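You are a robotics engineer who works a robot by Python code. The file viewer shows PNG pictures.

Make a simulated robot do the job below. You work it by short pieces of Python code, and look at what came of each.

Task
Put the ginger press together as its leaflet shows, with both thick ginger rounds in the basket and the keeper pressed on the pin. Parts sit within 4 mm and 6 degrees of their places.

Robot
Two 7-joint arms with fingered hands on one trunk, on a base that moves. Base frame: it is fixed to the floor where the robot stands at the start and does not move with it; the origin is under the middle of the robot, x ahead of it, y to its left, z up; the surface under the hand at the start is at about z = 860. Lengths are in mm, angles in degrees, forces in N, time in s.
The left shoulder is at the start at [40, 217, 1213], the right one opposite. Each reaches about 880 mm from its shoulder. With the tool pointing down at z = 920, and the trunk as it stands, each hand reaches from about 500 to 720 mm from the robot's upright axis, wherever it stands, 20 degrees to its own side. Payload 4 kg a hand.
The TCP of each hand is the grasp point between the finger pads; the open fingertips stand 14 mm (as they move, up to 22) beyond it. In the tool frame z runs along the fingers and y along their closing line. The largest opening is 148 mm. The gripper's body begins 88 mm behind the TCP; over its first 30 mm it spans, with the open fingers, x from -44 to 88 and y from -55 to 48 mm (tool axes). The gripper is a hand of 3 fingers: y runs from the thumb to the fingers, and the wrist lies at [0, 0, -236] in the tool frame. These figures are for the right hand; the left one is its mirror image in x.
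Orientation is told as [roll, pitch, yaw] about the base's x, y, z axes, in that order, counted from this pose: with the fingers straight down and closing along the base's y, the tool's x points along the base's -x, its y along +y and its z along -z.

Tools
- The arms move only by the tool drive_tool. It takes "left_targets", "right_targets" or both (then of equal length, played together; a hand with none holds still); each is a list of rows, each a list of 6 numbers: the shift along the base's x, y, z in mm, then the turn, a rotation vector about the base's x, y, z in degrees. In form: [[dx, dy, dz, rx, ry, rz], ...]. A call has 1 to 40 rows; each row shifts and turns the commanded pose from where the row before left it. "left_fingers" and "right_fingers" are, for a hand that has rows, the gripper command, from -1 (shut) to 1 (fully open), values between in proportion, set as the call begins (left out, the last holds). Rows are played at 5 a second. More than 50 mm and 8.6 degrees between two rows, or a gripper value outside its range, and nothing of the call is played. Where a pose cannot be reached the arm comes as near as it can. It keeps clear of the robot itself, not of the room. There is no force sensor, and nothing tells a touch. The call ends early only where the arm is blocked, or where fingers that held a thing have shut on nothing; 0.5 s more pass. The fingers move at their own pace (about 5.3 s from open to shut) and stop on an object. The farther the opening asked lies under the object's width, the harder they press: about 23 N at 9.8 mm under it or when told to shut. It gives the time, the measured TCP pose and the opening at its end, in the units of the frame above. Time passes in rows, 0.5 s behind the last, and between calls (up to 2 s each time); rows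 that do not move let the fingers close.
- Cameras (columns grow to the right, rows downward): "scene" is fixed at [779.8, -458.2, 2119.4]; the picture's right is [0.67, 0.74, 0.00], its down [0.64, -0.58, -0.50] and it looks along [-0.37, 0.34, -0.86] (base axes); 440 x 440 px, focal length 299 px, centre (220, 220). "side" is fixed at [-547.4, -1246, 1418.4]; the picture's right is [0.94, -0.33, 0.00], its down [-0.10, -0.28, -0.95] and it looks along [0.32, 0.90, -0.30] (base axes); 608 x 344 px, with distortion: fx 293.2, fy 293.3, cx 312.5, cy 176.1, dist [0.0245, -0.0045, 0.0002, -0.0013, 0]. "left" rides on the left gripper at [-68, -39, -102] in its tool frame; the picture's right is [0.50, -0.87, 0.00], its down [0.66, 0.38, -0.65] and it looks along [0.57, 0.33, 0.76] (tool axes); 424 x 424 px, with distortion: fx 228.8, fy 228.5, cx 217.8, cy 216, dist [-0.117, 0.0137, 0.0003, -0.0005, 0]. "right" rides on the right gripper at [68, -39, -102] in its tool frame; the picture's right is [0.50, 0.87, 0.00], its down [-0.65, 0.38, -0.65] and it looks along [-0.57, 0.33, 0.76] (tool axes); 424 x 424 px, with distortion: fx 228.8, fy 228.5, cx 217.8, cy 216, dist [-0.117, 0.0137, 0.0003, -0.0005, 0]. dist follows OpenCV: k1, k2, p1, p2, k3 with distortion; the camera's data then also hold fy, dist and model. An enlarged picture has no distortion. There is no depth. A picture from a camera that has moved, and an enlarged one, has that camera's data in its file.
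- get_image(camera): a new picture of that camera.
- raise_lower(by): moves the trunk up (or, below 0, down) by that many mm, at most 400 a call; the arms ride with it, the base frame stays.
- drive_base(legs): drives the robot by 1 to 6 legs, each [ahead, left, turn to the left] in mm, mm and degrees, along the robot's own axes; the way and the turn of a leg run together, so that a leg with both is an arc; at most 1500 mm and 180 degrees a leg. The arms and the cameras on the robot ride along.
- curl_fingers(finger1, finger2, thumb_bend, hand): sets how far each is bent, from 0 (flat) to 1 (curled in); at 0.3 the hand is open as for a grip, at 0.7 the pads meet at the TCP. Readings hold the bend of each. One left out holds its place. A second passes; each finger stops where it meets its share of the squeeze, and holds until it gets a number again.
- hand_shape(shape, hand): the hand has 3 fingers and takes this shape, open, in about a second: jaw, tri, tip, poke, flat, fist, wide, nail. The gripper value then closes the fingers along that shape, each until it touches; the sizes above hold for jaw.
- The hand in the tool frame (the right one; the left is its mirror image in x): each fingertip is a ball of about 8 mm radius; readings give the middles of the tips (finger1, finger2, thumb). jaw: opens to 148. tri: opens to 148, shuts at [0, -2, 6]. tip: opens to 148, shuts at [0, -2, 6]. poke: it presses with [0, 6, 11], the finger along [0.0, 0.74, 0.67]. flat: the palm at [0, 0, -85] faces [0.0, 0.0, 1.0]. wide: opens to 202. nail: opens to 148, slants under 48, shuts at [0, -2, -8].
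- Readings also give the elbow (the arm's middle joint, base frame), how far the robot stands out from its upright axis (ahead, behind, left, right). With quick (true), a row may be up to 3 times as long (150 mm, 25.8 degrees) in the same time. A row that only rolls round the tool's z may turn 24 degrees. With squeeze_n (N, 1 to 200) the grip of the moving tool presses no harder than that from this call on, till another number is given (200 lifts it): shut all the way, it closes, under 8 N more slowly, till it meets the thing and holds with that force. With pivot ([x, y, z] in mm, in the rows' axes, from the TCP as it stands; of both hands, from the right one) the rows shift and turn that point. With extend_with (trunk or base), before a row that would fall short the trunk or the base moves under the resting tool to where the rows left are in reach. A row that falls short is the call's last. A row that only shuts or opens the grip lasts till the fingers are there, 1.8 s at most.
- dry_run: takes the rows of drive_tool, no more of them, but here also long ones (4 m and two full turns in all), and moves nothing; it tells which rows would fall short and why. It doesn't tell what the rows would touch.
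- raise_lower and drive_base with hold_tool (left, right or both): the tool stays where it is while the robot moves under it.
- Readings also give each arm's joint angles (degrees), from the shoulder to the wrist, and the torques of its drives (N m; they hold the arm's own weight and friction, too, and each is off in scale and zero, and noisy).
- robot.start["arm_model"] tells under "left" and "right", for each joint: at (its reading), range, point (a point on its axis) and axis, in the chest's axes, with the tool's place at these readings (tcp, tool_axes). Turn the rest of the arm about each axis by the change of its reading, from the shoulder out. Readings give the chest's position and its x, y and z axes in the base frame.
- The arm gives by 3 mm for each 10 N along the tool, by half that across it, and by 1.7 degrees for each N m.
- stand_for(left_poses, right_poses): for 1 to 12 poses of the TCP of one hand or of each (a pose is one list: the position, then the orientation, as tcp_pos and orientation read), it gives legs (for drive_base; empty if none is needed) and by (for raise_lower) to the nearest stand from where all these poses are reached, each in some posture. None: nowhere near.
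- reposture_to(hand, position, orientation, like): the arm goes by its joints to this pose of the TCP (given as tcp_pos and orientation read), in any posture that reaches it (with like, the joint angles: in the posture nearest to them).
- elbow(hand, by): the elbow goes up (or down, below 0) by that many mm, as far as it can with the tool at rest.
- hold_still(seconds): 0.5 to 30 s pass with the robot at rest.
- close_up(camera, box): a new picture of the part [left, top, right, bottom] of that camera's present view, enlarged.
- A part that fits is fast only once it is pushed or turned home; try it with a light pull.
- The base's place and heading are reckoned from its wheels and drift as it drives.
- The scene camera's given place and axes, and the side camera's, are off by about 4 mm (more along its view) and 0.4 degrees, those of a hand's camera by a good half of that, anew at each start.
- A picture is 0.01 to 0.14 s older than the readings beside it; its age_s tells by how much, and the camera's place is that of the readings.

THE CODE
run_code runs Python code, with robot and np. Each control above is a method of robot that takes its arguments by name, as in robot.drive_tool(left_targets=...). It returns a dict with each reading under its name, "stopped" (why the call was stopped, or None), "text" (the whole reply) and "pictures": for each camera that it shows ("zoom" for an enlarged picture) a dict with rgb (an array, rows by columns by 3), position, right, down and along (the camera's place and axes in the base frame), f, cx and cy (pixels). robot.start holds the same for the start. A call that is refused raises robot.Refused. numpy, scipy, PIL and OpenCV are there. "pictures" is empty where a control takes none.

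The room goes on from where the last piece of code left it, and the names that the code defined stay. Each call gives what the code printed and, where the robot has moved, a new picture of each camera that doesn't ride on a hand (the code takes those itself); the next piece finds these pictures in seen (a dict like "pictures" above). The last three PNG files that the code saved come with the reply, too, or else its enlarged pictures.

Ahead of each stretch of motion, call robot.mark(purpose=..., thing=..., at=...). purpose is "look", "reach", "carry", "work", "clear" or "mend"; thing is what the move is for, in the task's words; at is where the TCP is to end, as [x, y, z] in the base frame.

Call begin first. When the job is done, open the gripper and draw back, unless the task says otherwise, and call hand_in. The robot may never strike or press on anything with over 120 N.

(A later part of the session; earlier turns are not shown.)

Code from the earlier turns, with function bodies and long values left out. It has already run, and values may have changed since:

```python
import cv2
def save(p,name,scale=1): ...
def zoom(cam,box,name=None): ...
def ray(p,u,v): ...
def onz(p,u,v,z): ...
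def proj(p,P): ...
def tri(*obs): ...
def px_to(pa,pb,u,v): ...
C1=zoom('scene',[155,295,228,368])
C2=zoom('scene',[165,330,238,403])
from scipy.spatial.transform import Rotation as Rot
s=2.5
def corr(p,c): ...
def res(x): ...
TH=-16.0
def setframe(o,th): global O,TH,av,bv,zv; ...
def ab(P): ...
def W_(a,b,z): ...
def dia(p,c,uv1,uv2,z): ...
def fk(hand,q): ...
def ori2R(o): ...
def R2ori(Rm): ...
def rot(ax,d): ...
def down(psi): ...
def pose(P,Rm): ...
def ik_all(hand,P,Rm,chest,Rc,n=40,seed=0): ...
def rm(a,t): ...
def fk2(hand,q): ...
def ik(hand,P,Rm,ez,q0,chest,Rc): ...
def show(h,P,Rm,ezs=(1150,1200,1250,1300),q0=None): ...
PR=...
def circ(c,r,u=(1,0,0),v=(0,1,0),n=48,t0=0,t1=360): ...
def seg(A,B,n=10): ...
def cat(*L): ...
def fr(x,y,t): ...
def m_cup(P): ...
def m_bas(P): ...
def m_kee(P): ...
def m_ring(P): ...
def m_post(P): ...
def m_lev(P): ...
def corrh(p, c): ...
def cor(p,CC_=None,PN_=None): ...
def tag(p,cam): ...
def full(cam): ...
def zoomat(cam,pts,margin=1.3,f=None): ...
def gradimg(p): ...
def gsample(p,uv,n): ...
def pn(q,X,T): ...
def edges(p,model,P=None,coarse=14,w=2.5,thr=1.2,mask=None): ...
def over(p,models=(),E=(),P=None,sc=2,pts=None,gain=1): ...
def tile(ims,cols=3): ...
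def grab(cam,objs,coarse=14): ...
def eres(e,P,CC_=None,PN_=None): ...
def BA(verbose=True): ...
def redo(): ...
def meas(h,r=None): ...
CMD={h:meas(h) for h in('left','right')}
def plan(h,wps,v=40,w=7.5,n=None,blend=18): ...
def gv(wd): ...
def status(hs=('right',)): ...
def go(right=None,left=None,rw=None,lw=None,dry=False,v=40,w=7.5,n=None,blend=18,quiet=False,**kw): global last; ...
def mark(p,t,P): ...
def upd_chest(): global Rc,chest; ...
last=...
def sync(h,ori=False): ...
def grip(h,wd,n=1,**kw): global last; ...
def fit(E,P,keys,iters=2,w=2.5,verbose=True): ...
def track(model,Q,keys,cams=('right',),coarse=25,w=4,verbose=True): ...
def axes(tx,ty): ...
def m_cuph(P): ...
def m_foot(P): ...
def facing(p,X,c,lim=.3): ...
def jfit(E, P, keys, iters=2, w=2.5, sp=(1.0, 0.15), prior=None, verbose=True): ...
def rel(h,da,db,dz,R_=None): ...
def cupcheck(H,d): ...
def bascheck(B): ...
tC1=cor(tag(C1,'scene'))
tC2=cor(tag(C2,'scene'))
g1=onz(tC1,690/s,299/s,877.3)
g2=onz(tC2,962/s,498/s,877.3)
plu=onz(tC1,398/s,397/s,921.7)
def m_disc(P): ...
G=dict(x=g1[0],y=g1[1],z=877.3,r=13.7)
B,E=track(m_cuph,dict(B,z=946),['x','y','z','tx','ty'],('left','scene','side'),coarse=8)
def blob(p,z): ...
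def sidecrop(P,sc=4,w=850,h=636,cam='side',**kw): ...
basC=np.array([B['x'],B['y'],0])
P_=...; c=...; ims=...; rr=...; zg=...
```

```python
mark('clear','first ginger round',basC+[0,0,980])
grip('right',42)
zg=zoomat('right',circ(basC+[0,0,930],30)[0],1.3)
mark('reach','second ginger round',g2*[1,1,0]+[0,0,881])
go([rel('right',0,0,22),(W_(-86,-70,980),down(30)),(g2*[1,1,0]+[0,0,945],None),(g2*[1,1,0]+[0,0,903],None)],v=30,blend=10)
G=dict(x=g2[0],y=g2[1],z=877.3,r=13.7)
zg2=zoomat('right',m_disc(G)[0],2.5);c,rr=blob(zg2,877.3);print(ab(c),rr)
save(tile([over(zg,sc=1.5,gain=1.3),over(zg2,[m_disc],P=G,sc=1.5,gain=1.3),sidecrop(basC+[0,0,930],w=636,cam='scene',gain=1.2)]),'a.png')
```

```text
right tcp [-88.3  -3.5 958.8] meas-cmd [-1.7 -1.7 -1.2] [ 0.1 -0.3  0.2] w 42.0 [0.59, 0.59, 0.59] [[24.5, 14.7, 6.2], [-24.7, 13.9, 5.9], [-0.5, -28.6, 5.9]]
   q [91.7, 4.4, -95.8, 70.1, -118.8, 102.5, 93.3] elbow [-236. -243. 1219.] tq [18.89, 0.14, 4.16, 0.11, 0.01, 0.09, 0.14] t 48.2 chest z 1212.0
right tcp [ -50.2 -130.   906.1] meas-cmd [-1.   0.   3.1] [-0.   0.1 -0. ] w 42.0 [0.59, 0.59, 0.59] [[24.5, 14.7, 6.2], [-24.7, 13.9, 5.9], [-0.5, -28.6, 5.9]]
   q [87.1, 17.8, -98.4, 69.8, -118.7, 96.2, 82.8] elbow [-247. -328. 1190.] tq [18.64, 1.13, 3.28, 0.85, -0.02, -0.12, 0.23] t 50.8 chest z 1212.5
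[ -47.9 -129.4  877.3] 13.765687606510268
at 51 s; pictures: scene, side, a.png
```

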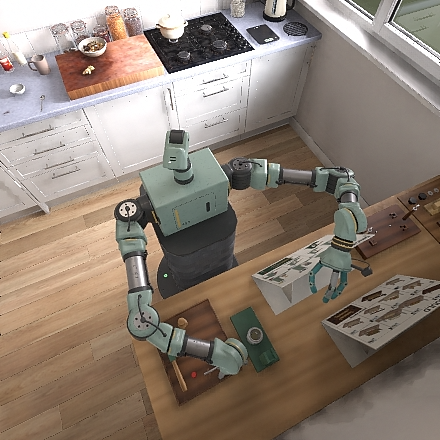

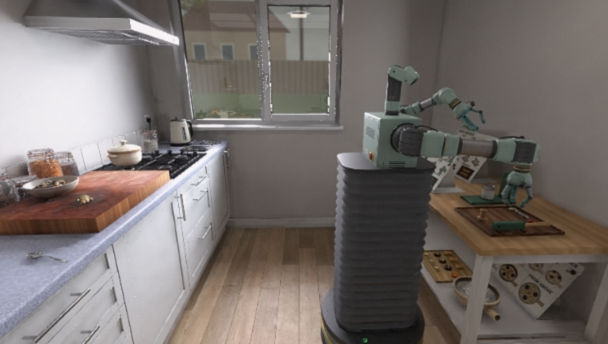

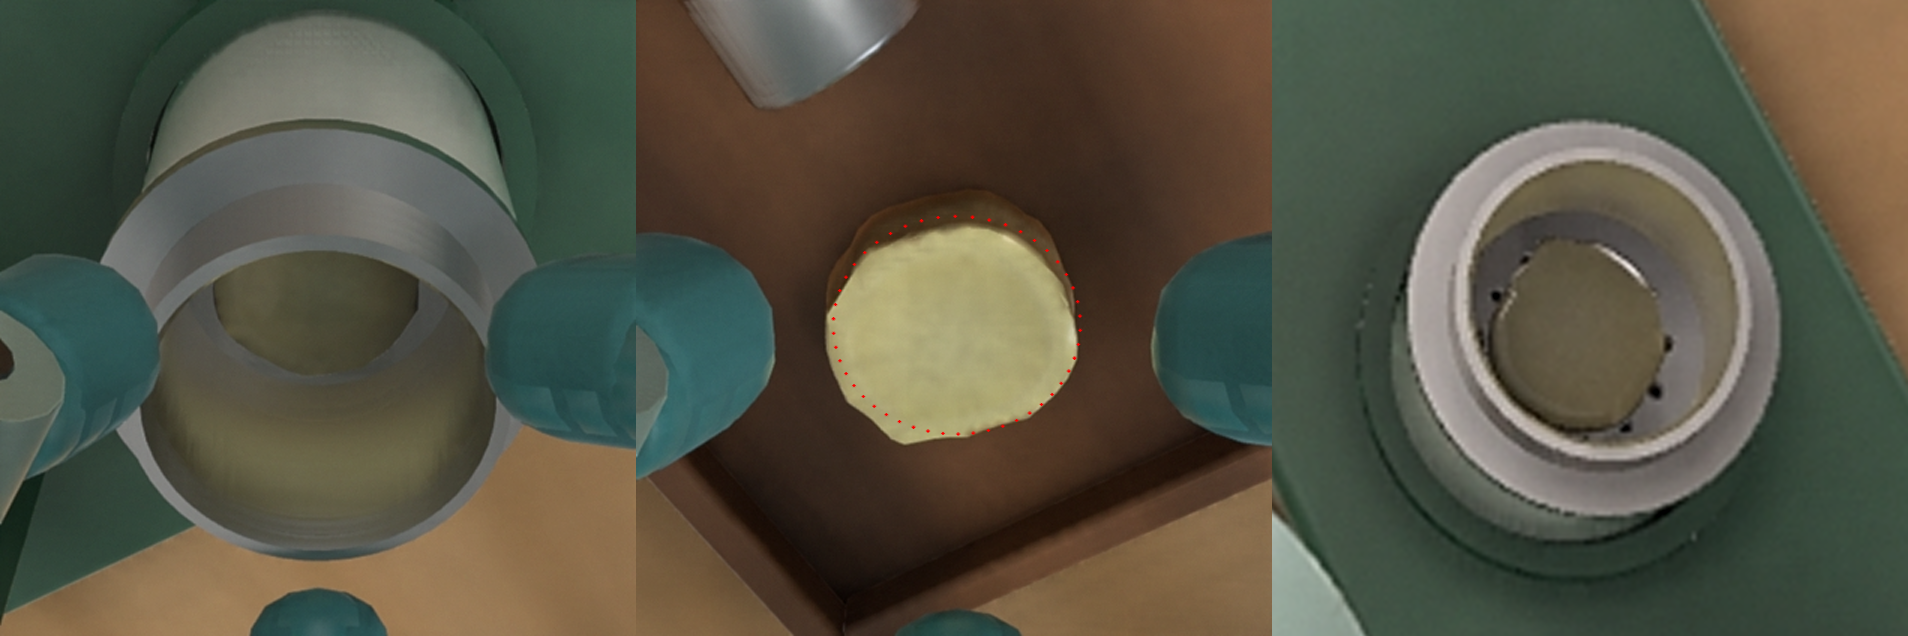

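```python
go([(W_(-48.5,-130.2,890),down(22)),(W_(-48.5,-130.2,879.6),None)],v=9,rw=36,blend=3)
zg=zoomat('right',m_disc(G)[0],2.5);c,rr=blob(zg,877.3);print(ab(c),rr)
ims=[over(zg,sc=1.5,gain=1.3)]
if np.linalg.norm((c-meas('right')[0])[:2])<4:
    grip('right',10,squeeze_n=5)
    ims+=[over(zoomat('right',m_disc(G)[0],2.5),sc=1.5,gain=1.3)]
save(tile(ims+[sidecrop(g2+[0,0,15],gain=1.3,w=636)]),'a.png')
```

```text
right tcp [ -50.4 -129.3  881.8] meas-cmd [-1.9  0.9  2.2] [0.1 0.3 0.5] w 35.4 [0.6, 0.6, 0.61] [[22.7, 13.0, 6.4], [-21.8, 13.6, 6.2], [0.0, -25.9, 5.2]]
   q [84.4, 17.3, -97.8, 68.2, -120.2, 94.9, 90.3] elbow [-247. -325. 1170.] tq [18.88, -0.12, 3.61, 0.2, 0.03, -0.07, 0.13] t 52.2 chest z 1212.4
[ -49.1 -130.6  877.3] 13.709272112046571
right tcp [ -50.5 -129.5  881.6] meas-cmd [-2.   0.7  2. ] [0.1 0.3 0.1] w 25.7 [0.63, 0.64, 0.63] [[17.8, 10.8, 5.4], [-18.0, 10.4, 6.3], [-0.3, -20.2, 6.1]]
   q [84.3, 17.3, -97.8, 68.3, -120.2, 95.0, 90.8] elbow [-247. -325. 1170.] tq [19.61, 0.58, 3.17, 1.05, 0.02, 0.08, 0.2] t 53.2 chest z 1212.4
at 53 s; pictures: scene, side, a.png
```

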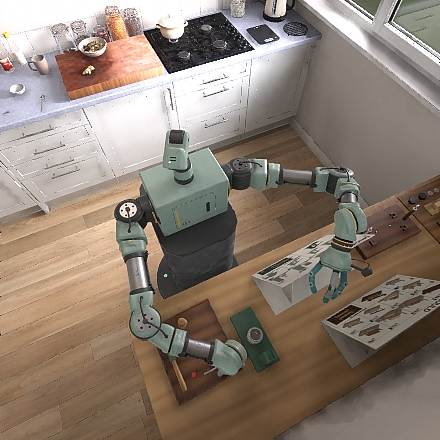

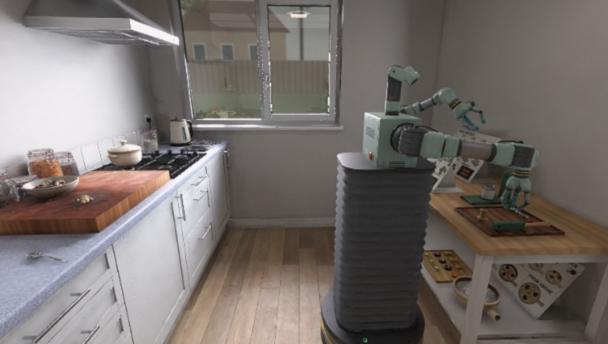

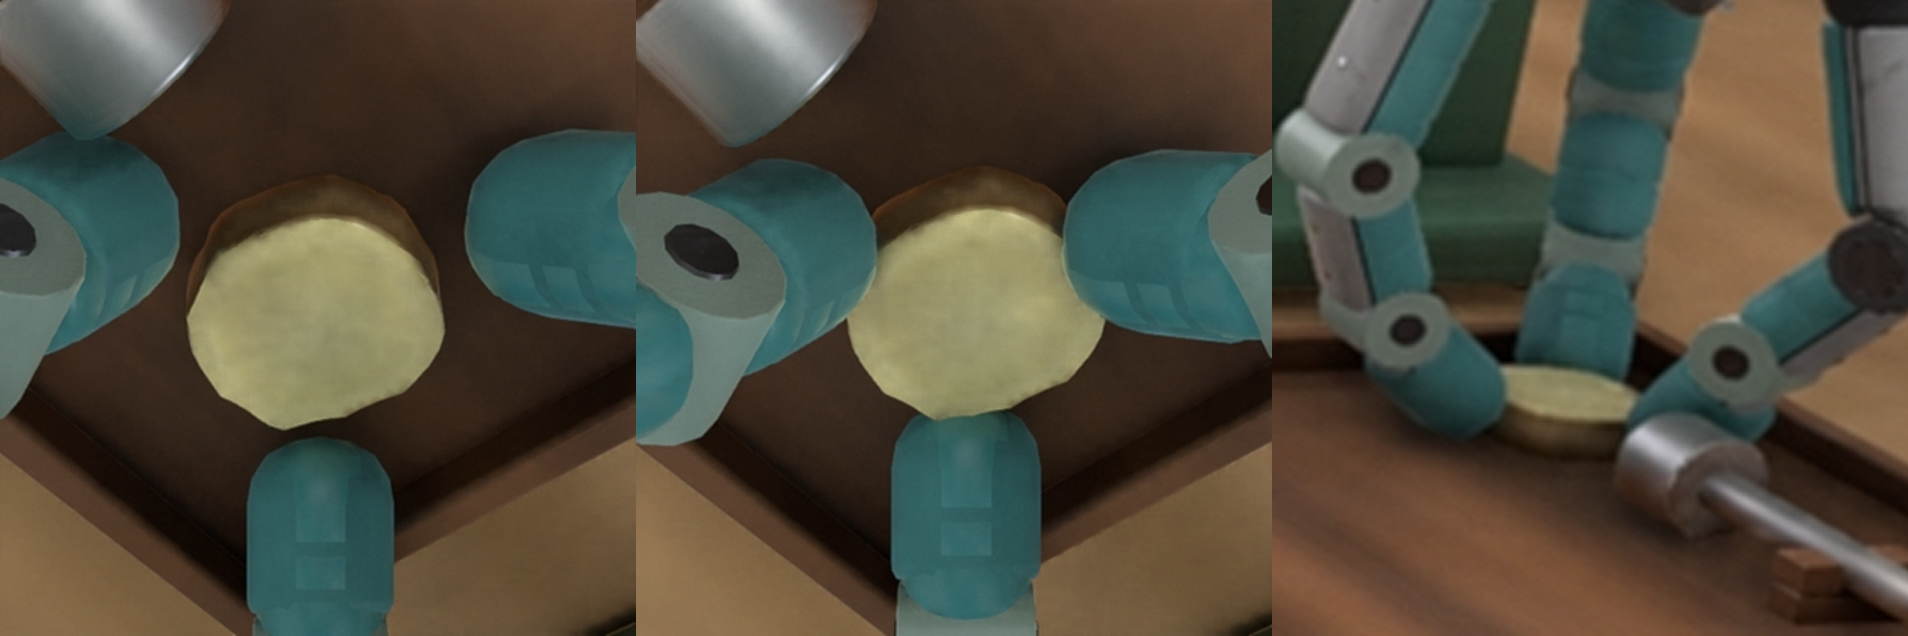

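```python
mark('carry','second ginger round',basC+[0,0,960])
go([rel('right',0,0,30),(W_(-90,-95,978),down(28)),(basC+[0,0,978],down(30)),(basC+[-.5,-.5,959.5],None)],v=24,blend=10)
P_=meas('right')[0];zg=zoomat('right',circ(P_-[0,0,10],14)[0],2.5)
save(tile([over(zg,[m_cuph],P=B,sc=1.5,gain=1.3),over(zoomat('left',[P_]),[m_cuph],P=B,sc=1.5),sidecrop(P_,w=636,gain=1.3)]),'a.png')
```

```text
right tcp [-87.1  -2.5 959.4] meas-cmd [-0.5 -0.7 -0.1] [ 0.1  0.  -0. ] w 26.4 [0.63, 0.64, 0.63] [[17.8, 10.8, 5.4], [-17.7, 10.4, 5.0], [-0.3, -20.2, 6.1]]
   q [92.0, 4.3, -96.4, 69.7, -117.7, 101.9, 93.3] elbow [-236. -243. 1220.] tq [18.62, 0.78, 3.84, 0.3, -0.09, -0.11, 0.21] t 56.1 chest z 1211.6
at 56 s; pictures: scene, side, a.png
```

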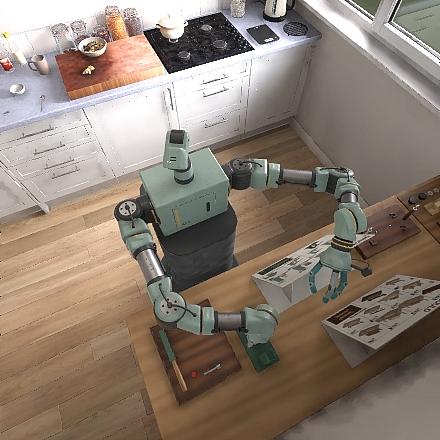

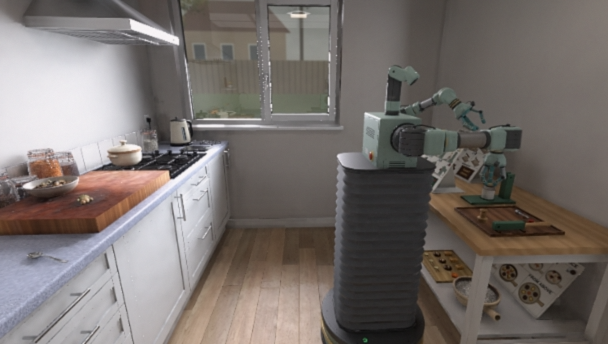

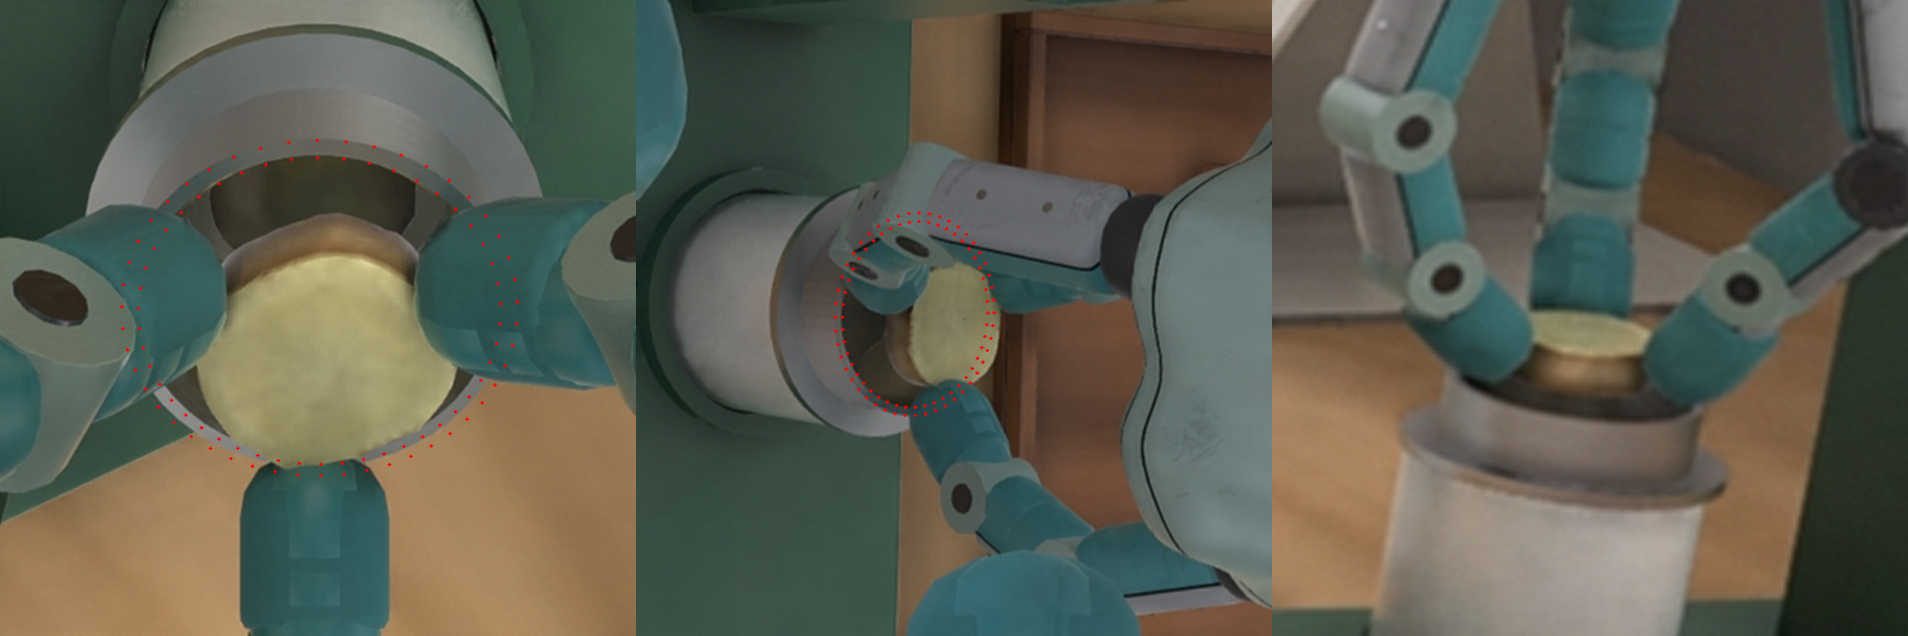

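```python
mark('clear','second ginger round',basC+[0,0,980])
grip('right',44)
zg=zoomat('right',circ(basC+[0,0,930],30)[0],1.3)
try:
    zq=dict(zg,rgb=np.clip(zg['rgb']*1.5,0,255).astype(np.uint8))
except Exception as e:print(e)
save(tile([over(zg,sc=2,gain=1.5,pts=circ(basC+[0,0,925.8],13.7)[0]),over(zoomat('left',[basC+[0,0,935]]),sc=2,gain=1.3,pts=circ(basC+[0,0,925.8],13.7)[0])]),'a.png')
```

```text
right tcp [-87.   -2.5 959.2] meas-cmd [-0.4 -0.7 -0.3] [ 0.1 -0.1 -0. ] w 43.5 [0.58, 0.58, 0.58] [[26.1, 15.2, 5.8], [-25.1, 15.1, 6.2], [0.4, -30.2, 5.2]]
   q [92.0, 4.3, -96.4, 69.7, -117.7, 101.9, 93.3] elbow [-237. -243. 1222.] tq [18.96, 0.52, 3.88, 0.0, 0.01, 0.07, 0.22] t 57.4 chest z 1211.6
at 57 s; pictures: scene, side, a.png
```

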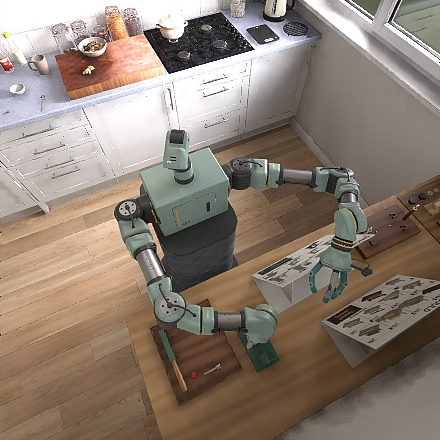

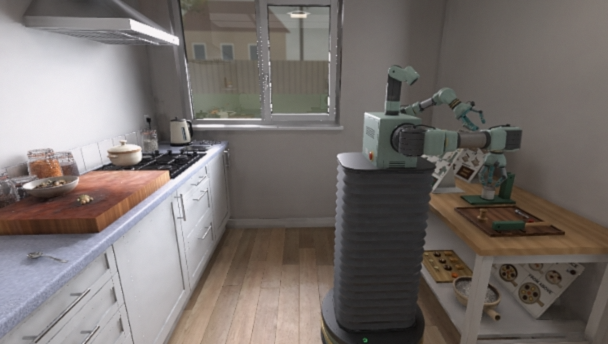

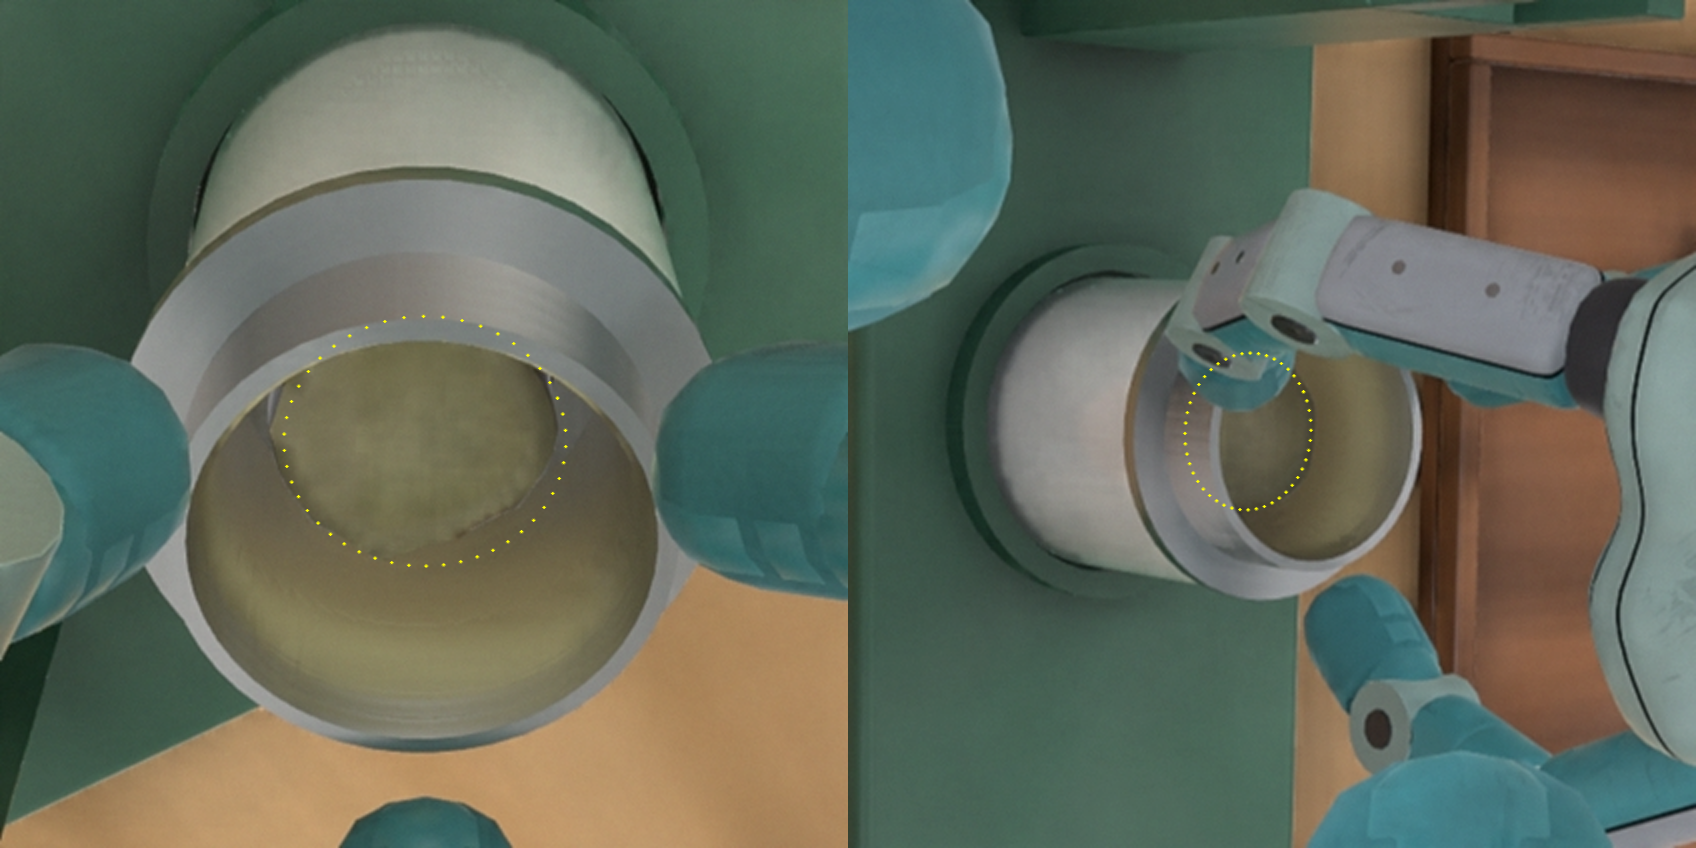

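```python
pluP=plu*[1,1,0]
mark('reach','plunger',pluP+[0,0,908])
go([rel('right',0,0,20),(W_(-150,-80,982),down(35)),(pluP+[0,0,968],down(45)),(pluP+[0,0,945],None)],v=34,blend=10)
def m_plu(P):
    u,v,n=axes(P['tx'],P['ty']);c=np.array([P['x'],P['y'],P['z']])
    return cat(circ(c,P['r1'],u,v),circ(c-n*P['h2'],P['r2'],u,v),circ(c-n*P['h3'],P['r2'],u,v))
U=dict(x=plu[0],y=plu[1],z=919.5,tx=0,ty=0,r1=13.9,r2=19,h2=38,h3=52.2)
Z=[zoomat(c,m_plu(U)[0],1.5) for c in('right','side')]
save(tile([over(Z[0],[m_plu],P=U,sc=1.5),sidecrop(plu,w=636,models=[m_plu],P=U),sidecrop(basC+[0,0,930],w=636,cam='scene',gain=1.2)]),'a.png')
```

```text
right tcp [-260.4 -230.9  945.3] meas-cmd [-1.8 -0.8  0.3] [-0.   0.1  0.3] w 43.4 [0.58, 0.58, 0.58] [[26.1, 15.2, 5.8], [-25.7, 14.9, 5.6], [0.4, -30.2, 5.2]]
   q [92.8, 48.4, -99.9, 129.0, -124.3, 99.4, 94.7] elbow [-339. -495. 1219.] tq [12.99, -0.89, 3.91, 0.63, 0.06, -0.04, 0.22] t 61.2 chest z 1211.6
Traceback (most recent call last):
  File "code41", line 9, in <module>
    save(tile([over(Z[0],[m_plu],P=U,sc=1.5),sidecrop(plu,w=636,models=[m_plu],P=U),sidecrop(basC+[0,0,930],w=636,cam='scene',gain=1.2)]),'a.png')
                                             ~~~~~~~~^^^^^^^^^^^^^^^^^^^^^^^^^^^^^^
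TypeError: sidecrop() got multiple values for argument 'P'
at 61 s; pictures: scene, side, 258_zoom.png, 260_zoom.png
```

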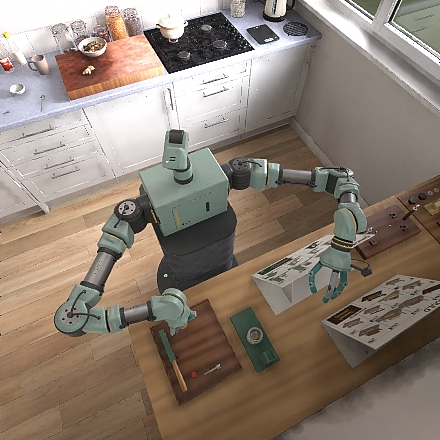

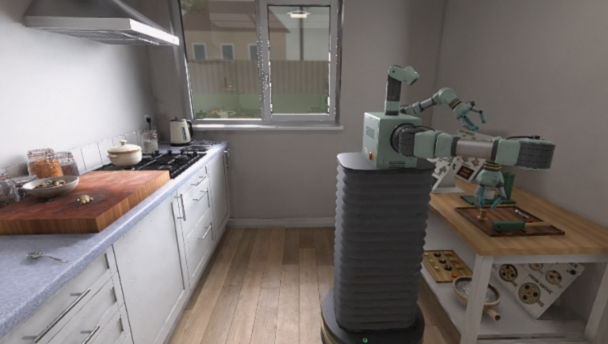

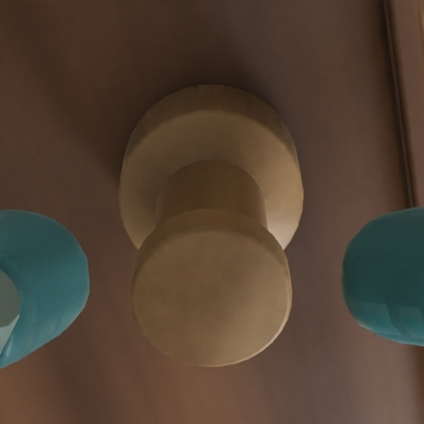

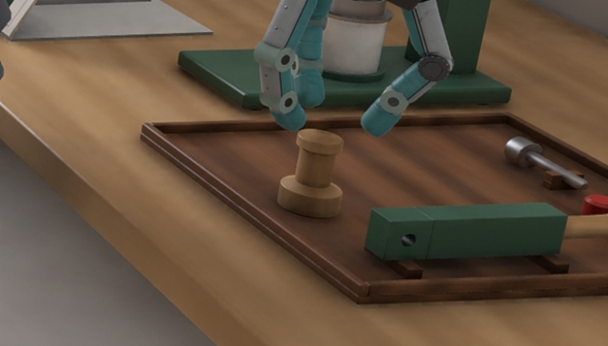

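```python
def sidecrop(X,sc=4,w=850,h=636,cam='side',**kw):
    z=zoomat(cam,[X]);u=proj(cor(z),X)[0]*sc;im=over(z,sc=sc,**kw);x=int(np.clip(u[0]-w/2,0,im.shape[1]-w));y=int(np.clip(u[1]-h/2,0,im.shape[0]-h));return im[y:y+h,x:x+w]
def plumask(z,U):
    X=m_plu(U)[0];mk=facing(z,X,X.mean(0),.25);mk[:48]=True;return mk
E=[edges(z,m_plu,U,coarse=10 if z['cam']=='right' else 3,w=4 if z['cam']=='right' else 2.5,mask=plumask(z,U)) for z in Z]
U,E=fit(E,U,['x','y','z','r1','r2','h2','h3']);print(ab([U['x'],U['y'],U['z']]))
ims=[over(Z[0],[m_plu],P=U,sc=1.5)]
assert np.hypot(U['x']-plu[0],U['y']-plu[1])<3
go([(pluP+[0,0,907]+1.0*av,None)],v=16,rw=38)
z=zoomat('right',m_plu(U)[0],1.5);U1,E=fit([edges(z,m_plu,U,coarse=20,w=3,mask=plumask(z,U))],U,['x','y','z'])
if np.hypot(U1['x']-plu[0],U1['y']-plu[1])<3 and len(E[0]['idx'])>45:
    grip('right',5,squeeze_n=8)
ims+=[over(zoomat('right',m_plu(U)[0],1.5),sc=1.5),sidecrop(plu,w=636)]
save(tile(ims),'a.png')
```

```text
{'x': 510.54, 'y': -407.65, 'z': 920.58, 'r1': 13.95, 'r2': 19.24, 'h2': 38.02, 'h3': 52.48} [(72, 0.24), (87, 0.23)]
[-257.8 -228.9  920.6]
right tcp [-258.3 -231.2  907.2] meas-cmd [-0.7 -1.1  0.2] [-0.   0.1  0.3] w 37.8 [0.6, 0.6, 0.6] [[22.5, 13.3, 5.3], [-22.3, 13.2, 5.5], [0.6, -26.4, 6.1]]
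   q [87.9, 47.8, -101.7, 127.6, -128.8, 96.3, 96.2] elbow [-338. -496. 1195.] tq [12.72, 0.77, 3.46, 1.81, -0.02, -0.05, 0.25] t 62.7 chest z 1211.6
{'x': 510.32, 'y': -407.67, 'z': 921.01} [(74, 0.23)]
right tcp [-258.2 -231.5  907. ] meas-cmd [-0.6 -1.4  0. ] [-0.   0.1  0.3] w 16.7 [0.65, 0.66, 0.66] [[15.4, 8.1, 6.2], [-13.7, 8.2, 5.9], [0.1, -15.0, 5.5]]
   q [87.9, 47.8, -101.7, 127.6, -128.8, 96.3, 96.2] elbow [-337. -495. 1195.] tq [13.23, 0.01, 3.45, 1.64, 0.0, 0.04, 0.18] t 63.7 chest z 1211.6
at 64 s; pictures: scene, side, a.png
```

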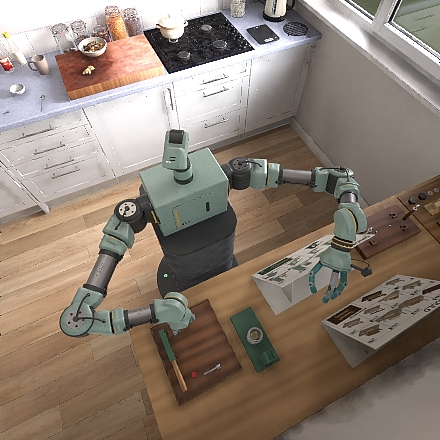

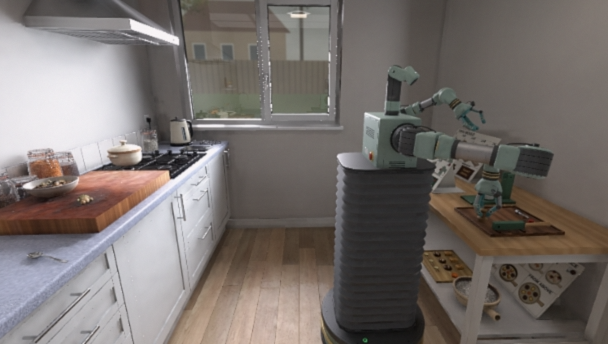

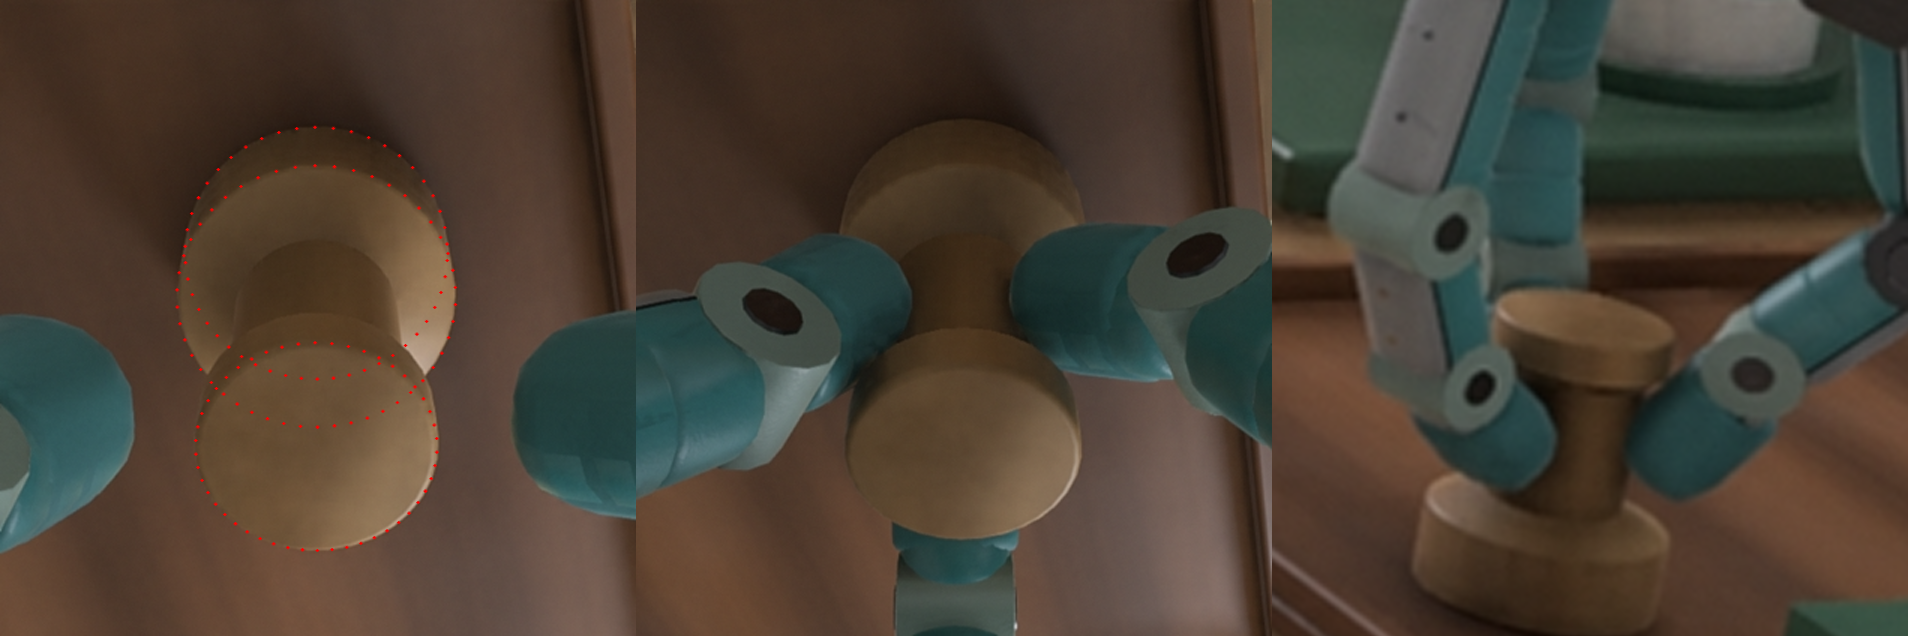

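```python
mark('carry','plunger',basC+[0,0,965])
go([rel('right',0,0,45),(W_(-170,-110,1008),down(36)),(basC+[0,0,1010],down(30)),(basC+[-.5,-.7,990],None)],v=30,blend=12)
def m_brim(P):
    c=[P['bx'],P['by'],P['bz']];return cat(circ(c,PR['bas_ro']),circ(c,PR['bas_ri']))
U.update(bx=B['x'],by=B['y'],bz=945.6)
def plucheck(U):
    P_=meas('right')[0];U=dict(U,x=P_[0]+.5,y=P_[1]+.7,z=P_[2]+13.7);E=[]
    Z=[zoomat(c,np.vstack([m_brim(U)[0],m_plu(U)[0]]),1.3) for c in('right','left','side')]
    for z in Z:
        cs=12 if z['cam']!='side' else 3
        X=m_brim(U)[0];E.append(edges(z,m_brim,U,coarse=cs if cs>3 else 1,mask=facing(z,X,X.mean(0),.1)))
        E.append(edges(z,m_plu,U,coarse=cs,w=3.5 if cs>3 else 2.5,mask=plumask(z,U)))
    U,E=jfit(E,U,['x','y','z','tx','ty'])
    print('top',ab([U['x'],U['y'],U['z']]),'foot',ab(m_plu(U)[0][96:].mean(0)),'basket',ab(basC))
    save(tile([over(z,[m_plu],P=U,sc=1.5,pts=m_brim(U)[0],gain=1.3) for z in Z[:2]]+[over(Z[2],[m_plu],P=U,sc=4,pts=m_brim(U)[0])[380:1016,900:1536]]),'a.png')
    return U
U=plucheck(U)
```

```text
right tcp [-87.   -4.2 991.3] meas-cmd [-0.5 -2.2  1.3] [ 0.1 -0.3  0.2] w 17.8 [0.65, 0.66, 0.66] [[15.1, 8.8, 6.5], [-14.2, 8.2, 4.5], [0.1, -15.0, 5.5]]
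   q [95.5, 4.7, -96.1, 70.4, -116.1, 104.2, 92.2] elbow [-242. -246. 1244.] tq [19.73, 1.03, 3.94, -0.04, 0.03, 0.07, 0.18] t 67.9 chest z 1211.5
{'x': 735.77, 'y': -236.62, 'z': 1007.32, 'tx': 2.04, 'ty': -1.45} [('right', 35, 0.49), ('right', 70, 0.39), ('left', 45, 0.19), ('left', 48, 0.5), ('side', 29, 1.5), ('side', 72, 0.77)] [('left', [-0.02, -0.2, -0.81, -0.02, 0.02, 0.01]), ('right', [-0.24, 0.11, -0.17, 0.11, -0.08, 0.01])]
top [ -87.6   -3.1 1007.3] foot [-86.8  -0.9 954.9] basket [-86.2  -1.2   0. ]
at 68 s; pictures: scene, side, a.png
```

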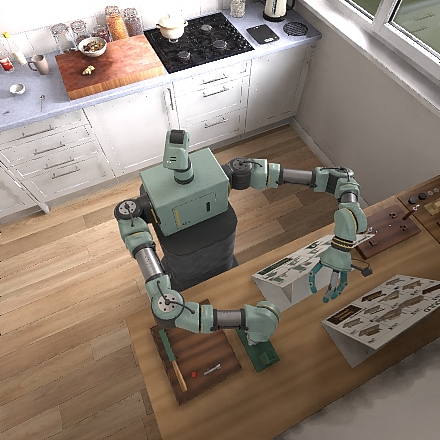

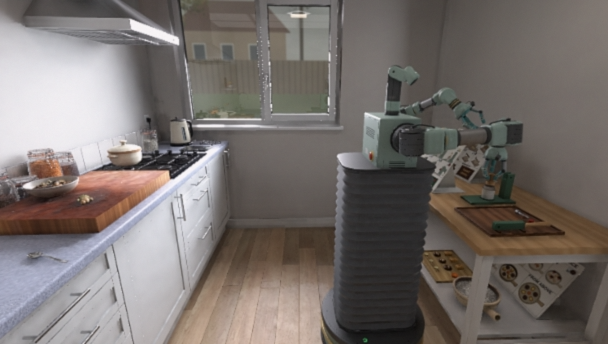

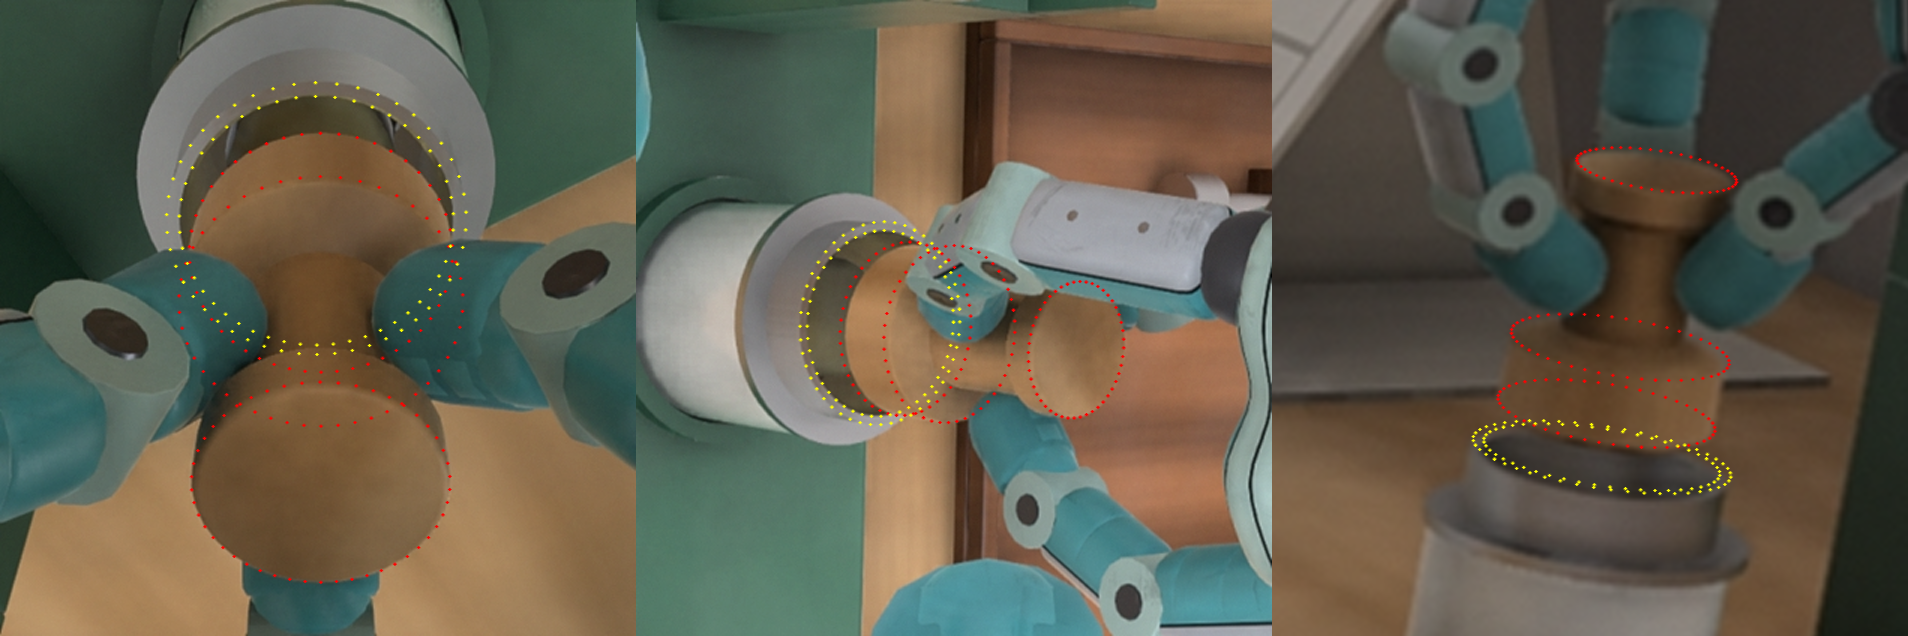

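```python
def about(h,piv,Rm,d=(0,0,0)):
    P_=meas(h)[0];return (CMD[h][0]+(Rm-np.eye(3))@(P_-piv)+np.array(d,float),Rm@CMD[h][1])
ft=m_plu(U)[0][96:].mean(0);Rf=Rot.from_rotvec([-U['tx'],-U['ty'],0],degrees=True).as_matrix()
go([about('right',ft,Rf,.2*av-.7*bv-6*zv),about('right',ft,Rf,.2*av-.7*bv-15*zv)],v=5,w=1.5,blend=0)
U.update(tx=0,ty=0)
U1=plucheck(U)
if abs(U1['z']-992.3)<2 and np.hypot(U1['tx'],U1['ty'])<3.5:
    go([rel('right',0,0,977.3-U1['z'])],v=6)
    save(sidecrop(basC+[0,0,960],gain=1.3),'b.png')
```

```text
right tcp [-86.   -1.6 977.1] meas-cmd [-0.2 -0.4  2. ] [0.2 0.1 0.1] w 17.6 [0.65, 0.66, 0.66] [[14.1, 7.3, 5.7], [-14.2, 8.2, 4.5], [0.1, -15.0, 5.5]]
   q [94.7, 2.2, -98.1, 66.7, -116.1, 105.2, 90.3] elbow [-240. -229. 1238.] tq [18.74, -0.19, 3.16, -0.24, 0.05, -0.04, 0.14] t 69.5 chest z 1211.5
{'x': 737.46, 'y': -234.1, 'z': 993.9, 'tx': -0.4, 'ty': 0.54} [('right', 37, 0.32), ('right', 68, 0.41), ('left', 40, 0.16), ('left', 60, 0.35), ('side', 14, 1.0), ('side', 50, 0.91)] [('left', [0.33, 0.01, -0.13, 0.03, -0.02, 0.03]), ('right', [-0.85, -0.11, 1.6, 0.02, -0.01, 0.01])]
top [-86.6  -0.2 993.9] foot [-87.   -0.7 941.4] basket [-86.2  -1.2   0. ]
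right tcp [-87.6  -1.2 961.7] meas-cmd [-1.8  0.   3.2] [0.1 0.  0.1] w 17.6 [0.65, 0.66, 0.66] [[14.1, 7.3, 5.7], [-14.2, 8.2, 4.5], [0.1, -15.0, 5.5]]
   q [93.1, 2.1, -98.4, 66.6, -116.7, 103.8, 91.1] elbow [-237. -228. 1227.] tq [16.2, 0.51, 2.69, -0.12, 0.06, -0.11, 0.15] t 70.8 chest z 1211.4
at 71 s; pictures: scene, side, a.png, b.png
```

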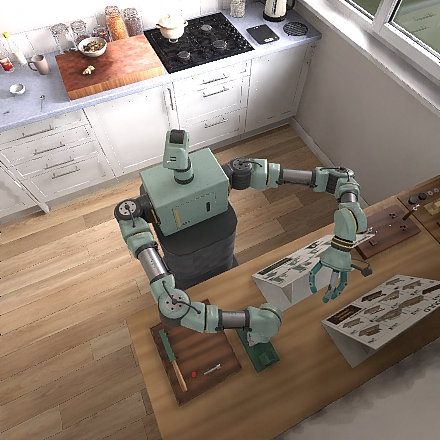

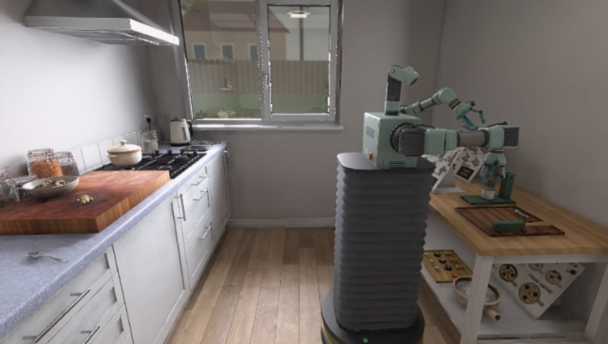

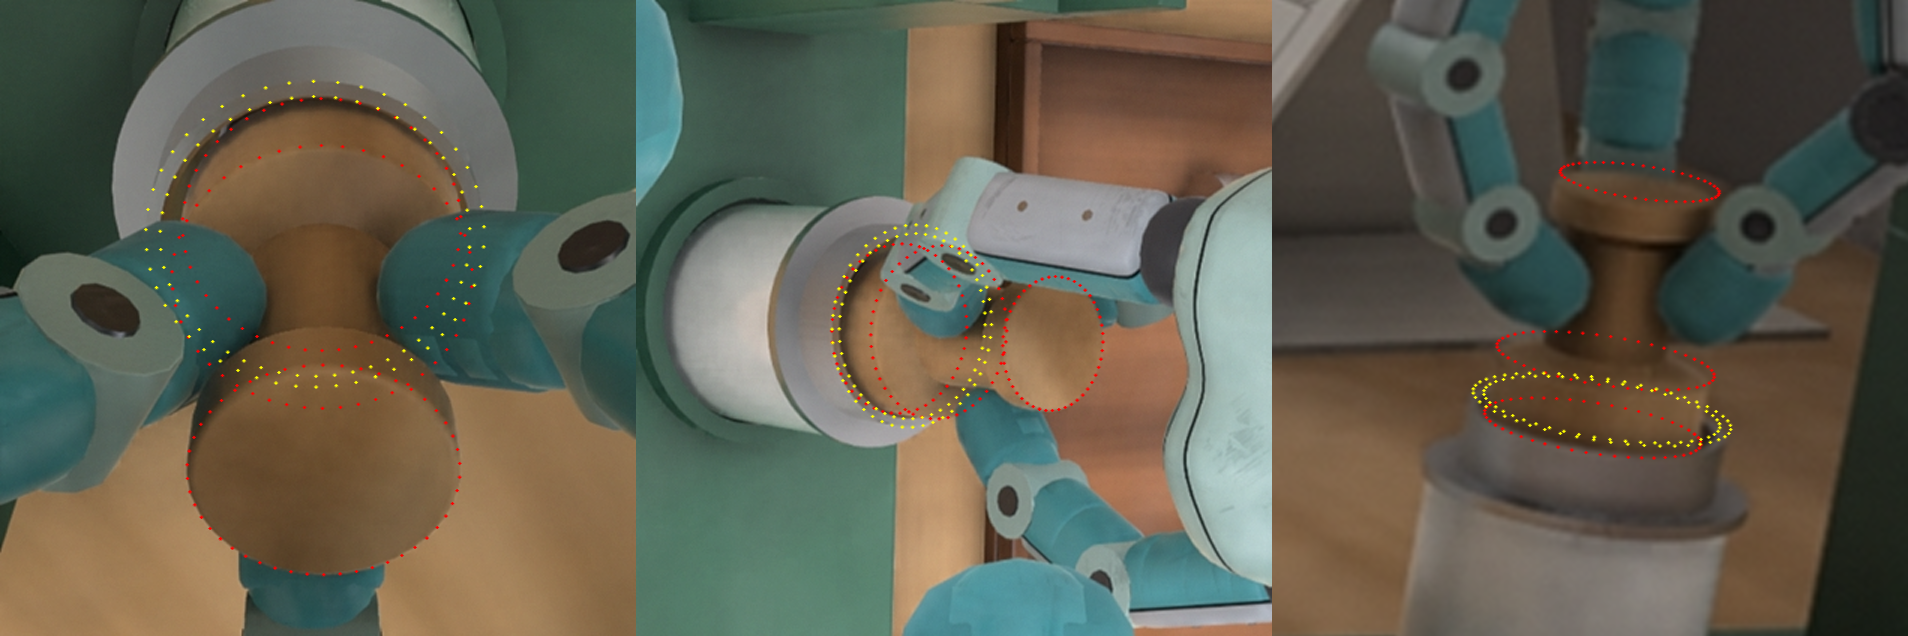

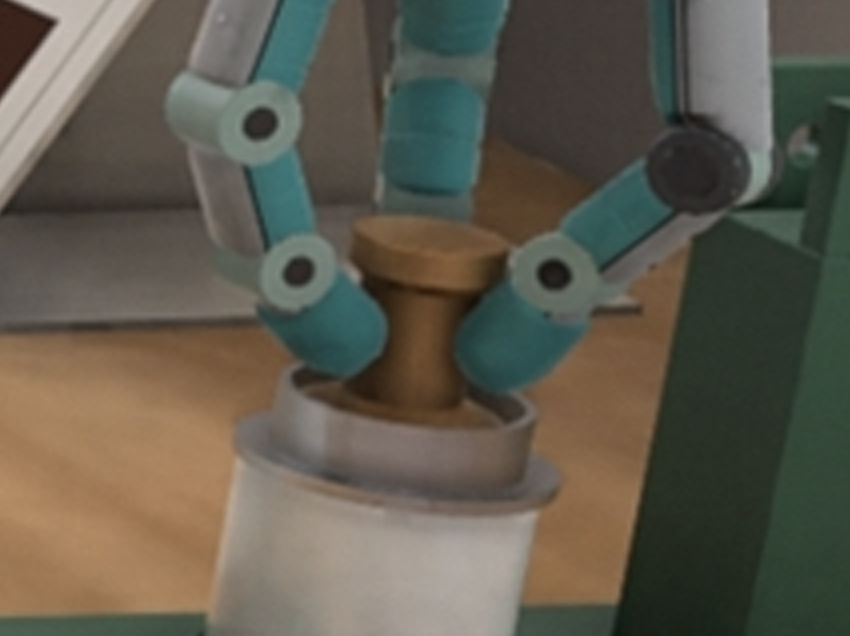

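```python
Fl,la,lb=fr(PR['lev_x'],PR['lev_y'],PR['lev_t']);psiL=PR['lev_t']-TH
mark('clear','plunger',basC+[0,0,1000])
go([rel('right',0,0,2.5)],rw=46,n=4)
mark('reach','lever',Fl(88,5.6,897))
go([rel('right',0,0,45),(W_(-120,-100,1005),down(20)),(Fl(88,5.6,965),down(psiL)),(Fl(88,5.6,930),None)],v=34,blend=10,rw=60)
z=zoomat('right',m_lev(PR)[0],1.25)
Q,E=fit([edges(z,m_lev,PR,coarse=10)],PR,['lev_x','lev_y','lev_t','lev_z']);print([round(PR[k],2) for k in['lev_x','lev_y','lev_t','lev_z']])
U2=dict(U1,z=976.5);Z=[zoomat(c,m_plu(U2)[0],1.5) for c in('left','scene','side')]
mk=np.arange(144)<48
U2,E2=fit([edges(q,m_plu,U2,coarse=5,mask=mk) for q in Z],U2,['x','y','z']);print('plunger top',ab([U2['x'],U2['y'],U2['z']]))
save(tile([over(z,[m_lev],P=Q,sc=1.5,gain=1.3),sidecrop(W_(-45,0,980),w=636,cam='scene',sc=3,gain=1.3),sidecrop(W_(-45,0,960),w=636,sc=2.5,gain=1.3)]),'a.png')
```

```text
right tcp [-86.   -2.5 962.3] meas-cmd [-0.2 -1.3  1.3] [0.1 0.1 0.2] w 46.5 [0.58, 0.58, 0.57] [[27.3, 14.7, 5.9], [-26.9, 14.3, 6.1], [-0.1, -31.7, 5.9]]
   q [93.2, 2.2, -98.4, 66.5, -116.6, 103.9, 90.9] elbow [-237. -228. 1227.] tq [19.09, 0.74, 3.08, 0.12, 0.03, 0.09, 0.17] t 72.7 chest z 1210.8
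right tcp [-181.  -307.1  934.1] meas-cmd [-0.7  0.4  4.1] [ 0.1 -0.   0.2] w 60.2 [0.54, 0.54, 0.54] [[33.6, 19.0, 5.2], [-33.0, 18.8, 6.1], [0.4, -37.6, 6.2]]
   q [89.3, 53.7, -96.8, 110.1, -123.9, 99.8, 114.9] elbow [-365. -522. 1206.] tq [13.66, 0.16, 4.81, 0.87, 0.0, 0.0, 0.17] t 76.8 chest z 1211.8
{'lev_x': 477.99, 'lev_y': -485.79, 'lev_t': -15.23, 'lev_z': 902.52} [(60, 0.19)]
[np.float64(477.36), np.float64(-486.79), np.float64(-15.13), np.float64(903.23)]
{'x': 735.94, 'y': -234.12, 'z': 976.93} [(47, 0.49), (43, 0.77), (46, 0.51)]
plunger top [-88.1  -0.6 976.9]
at 77 s; pictures: scene, side, a.png
```

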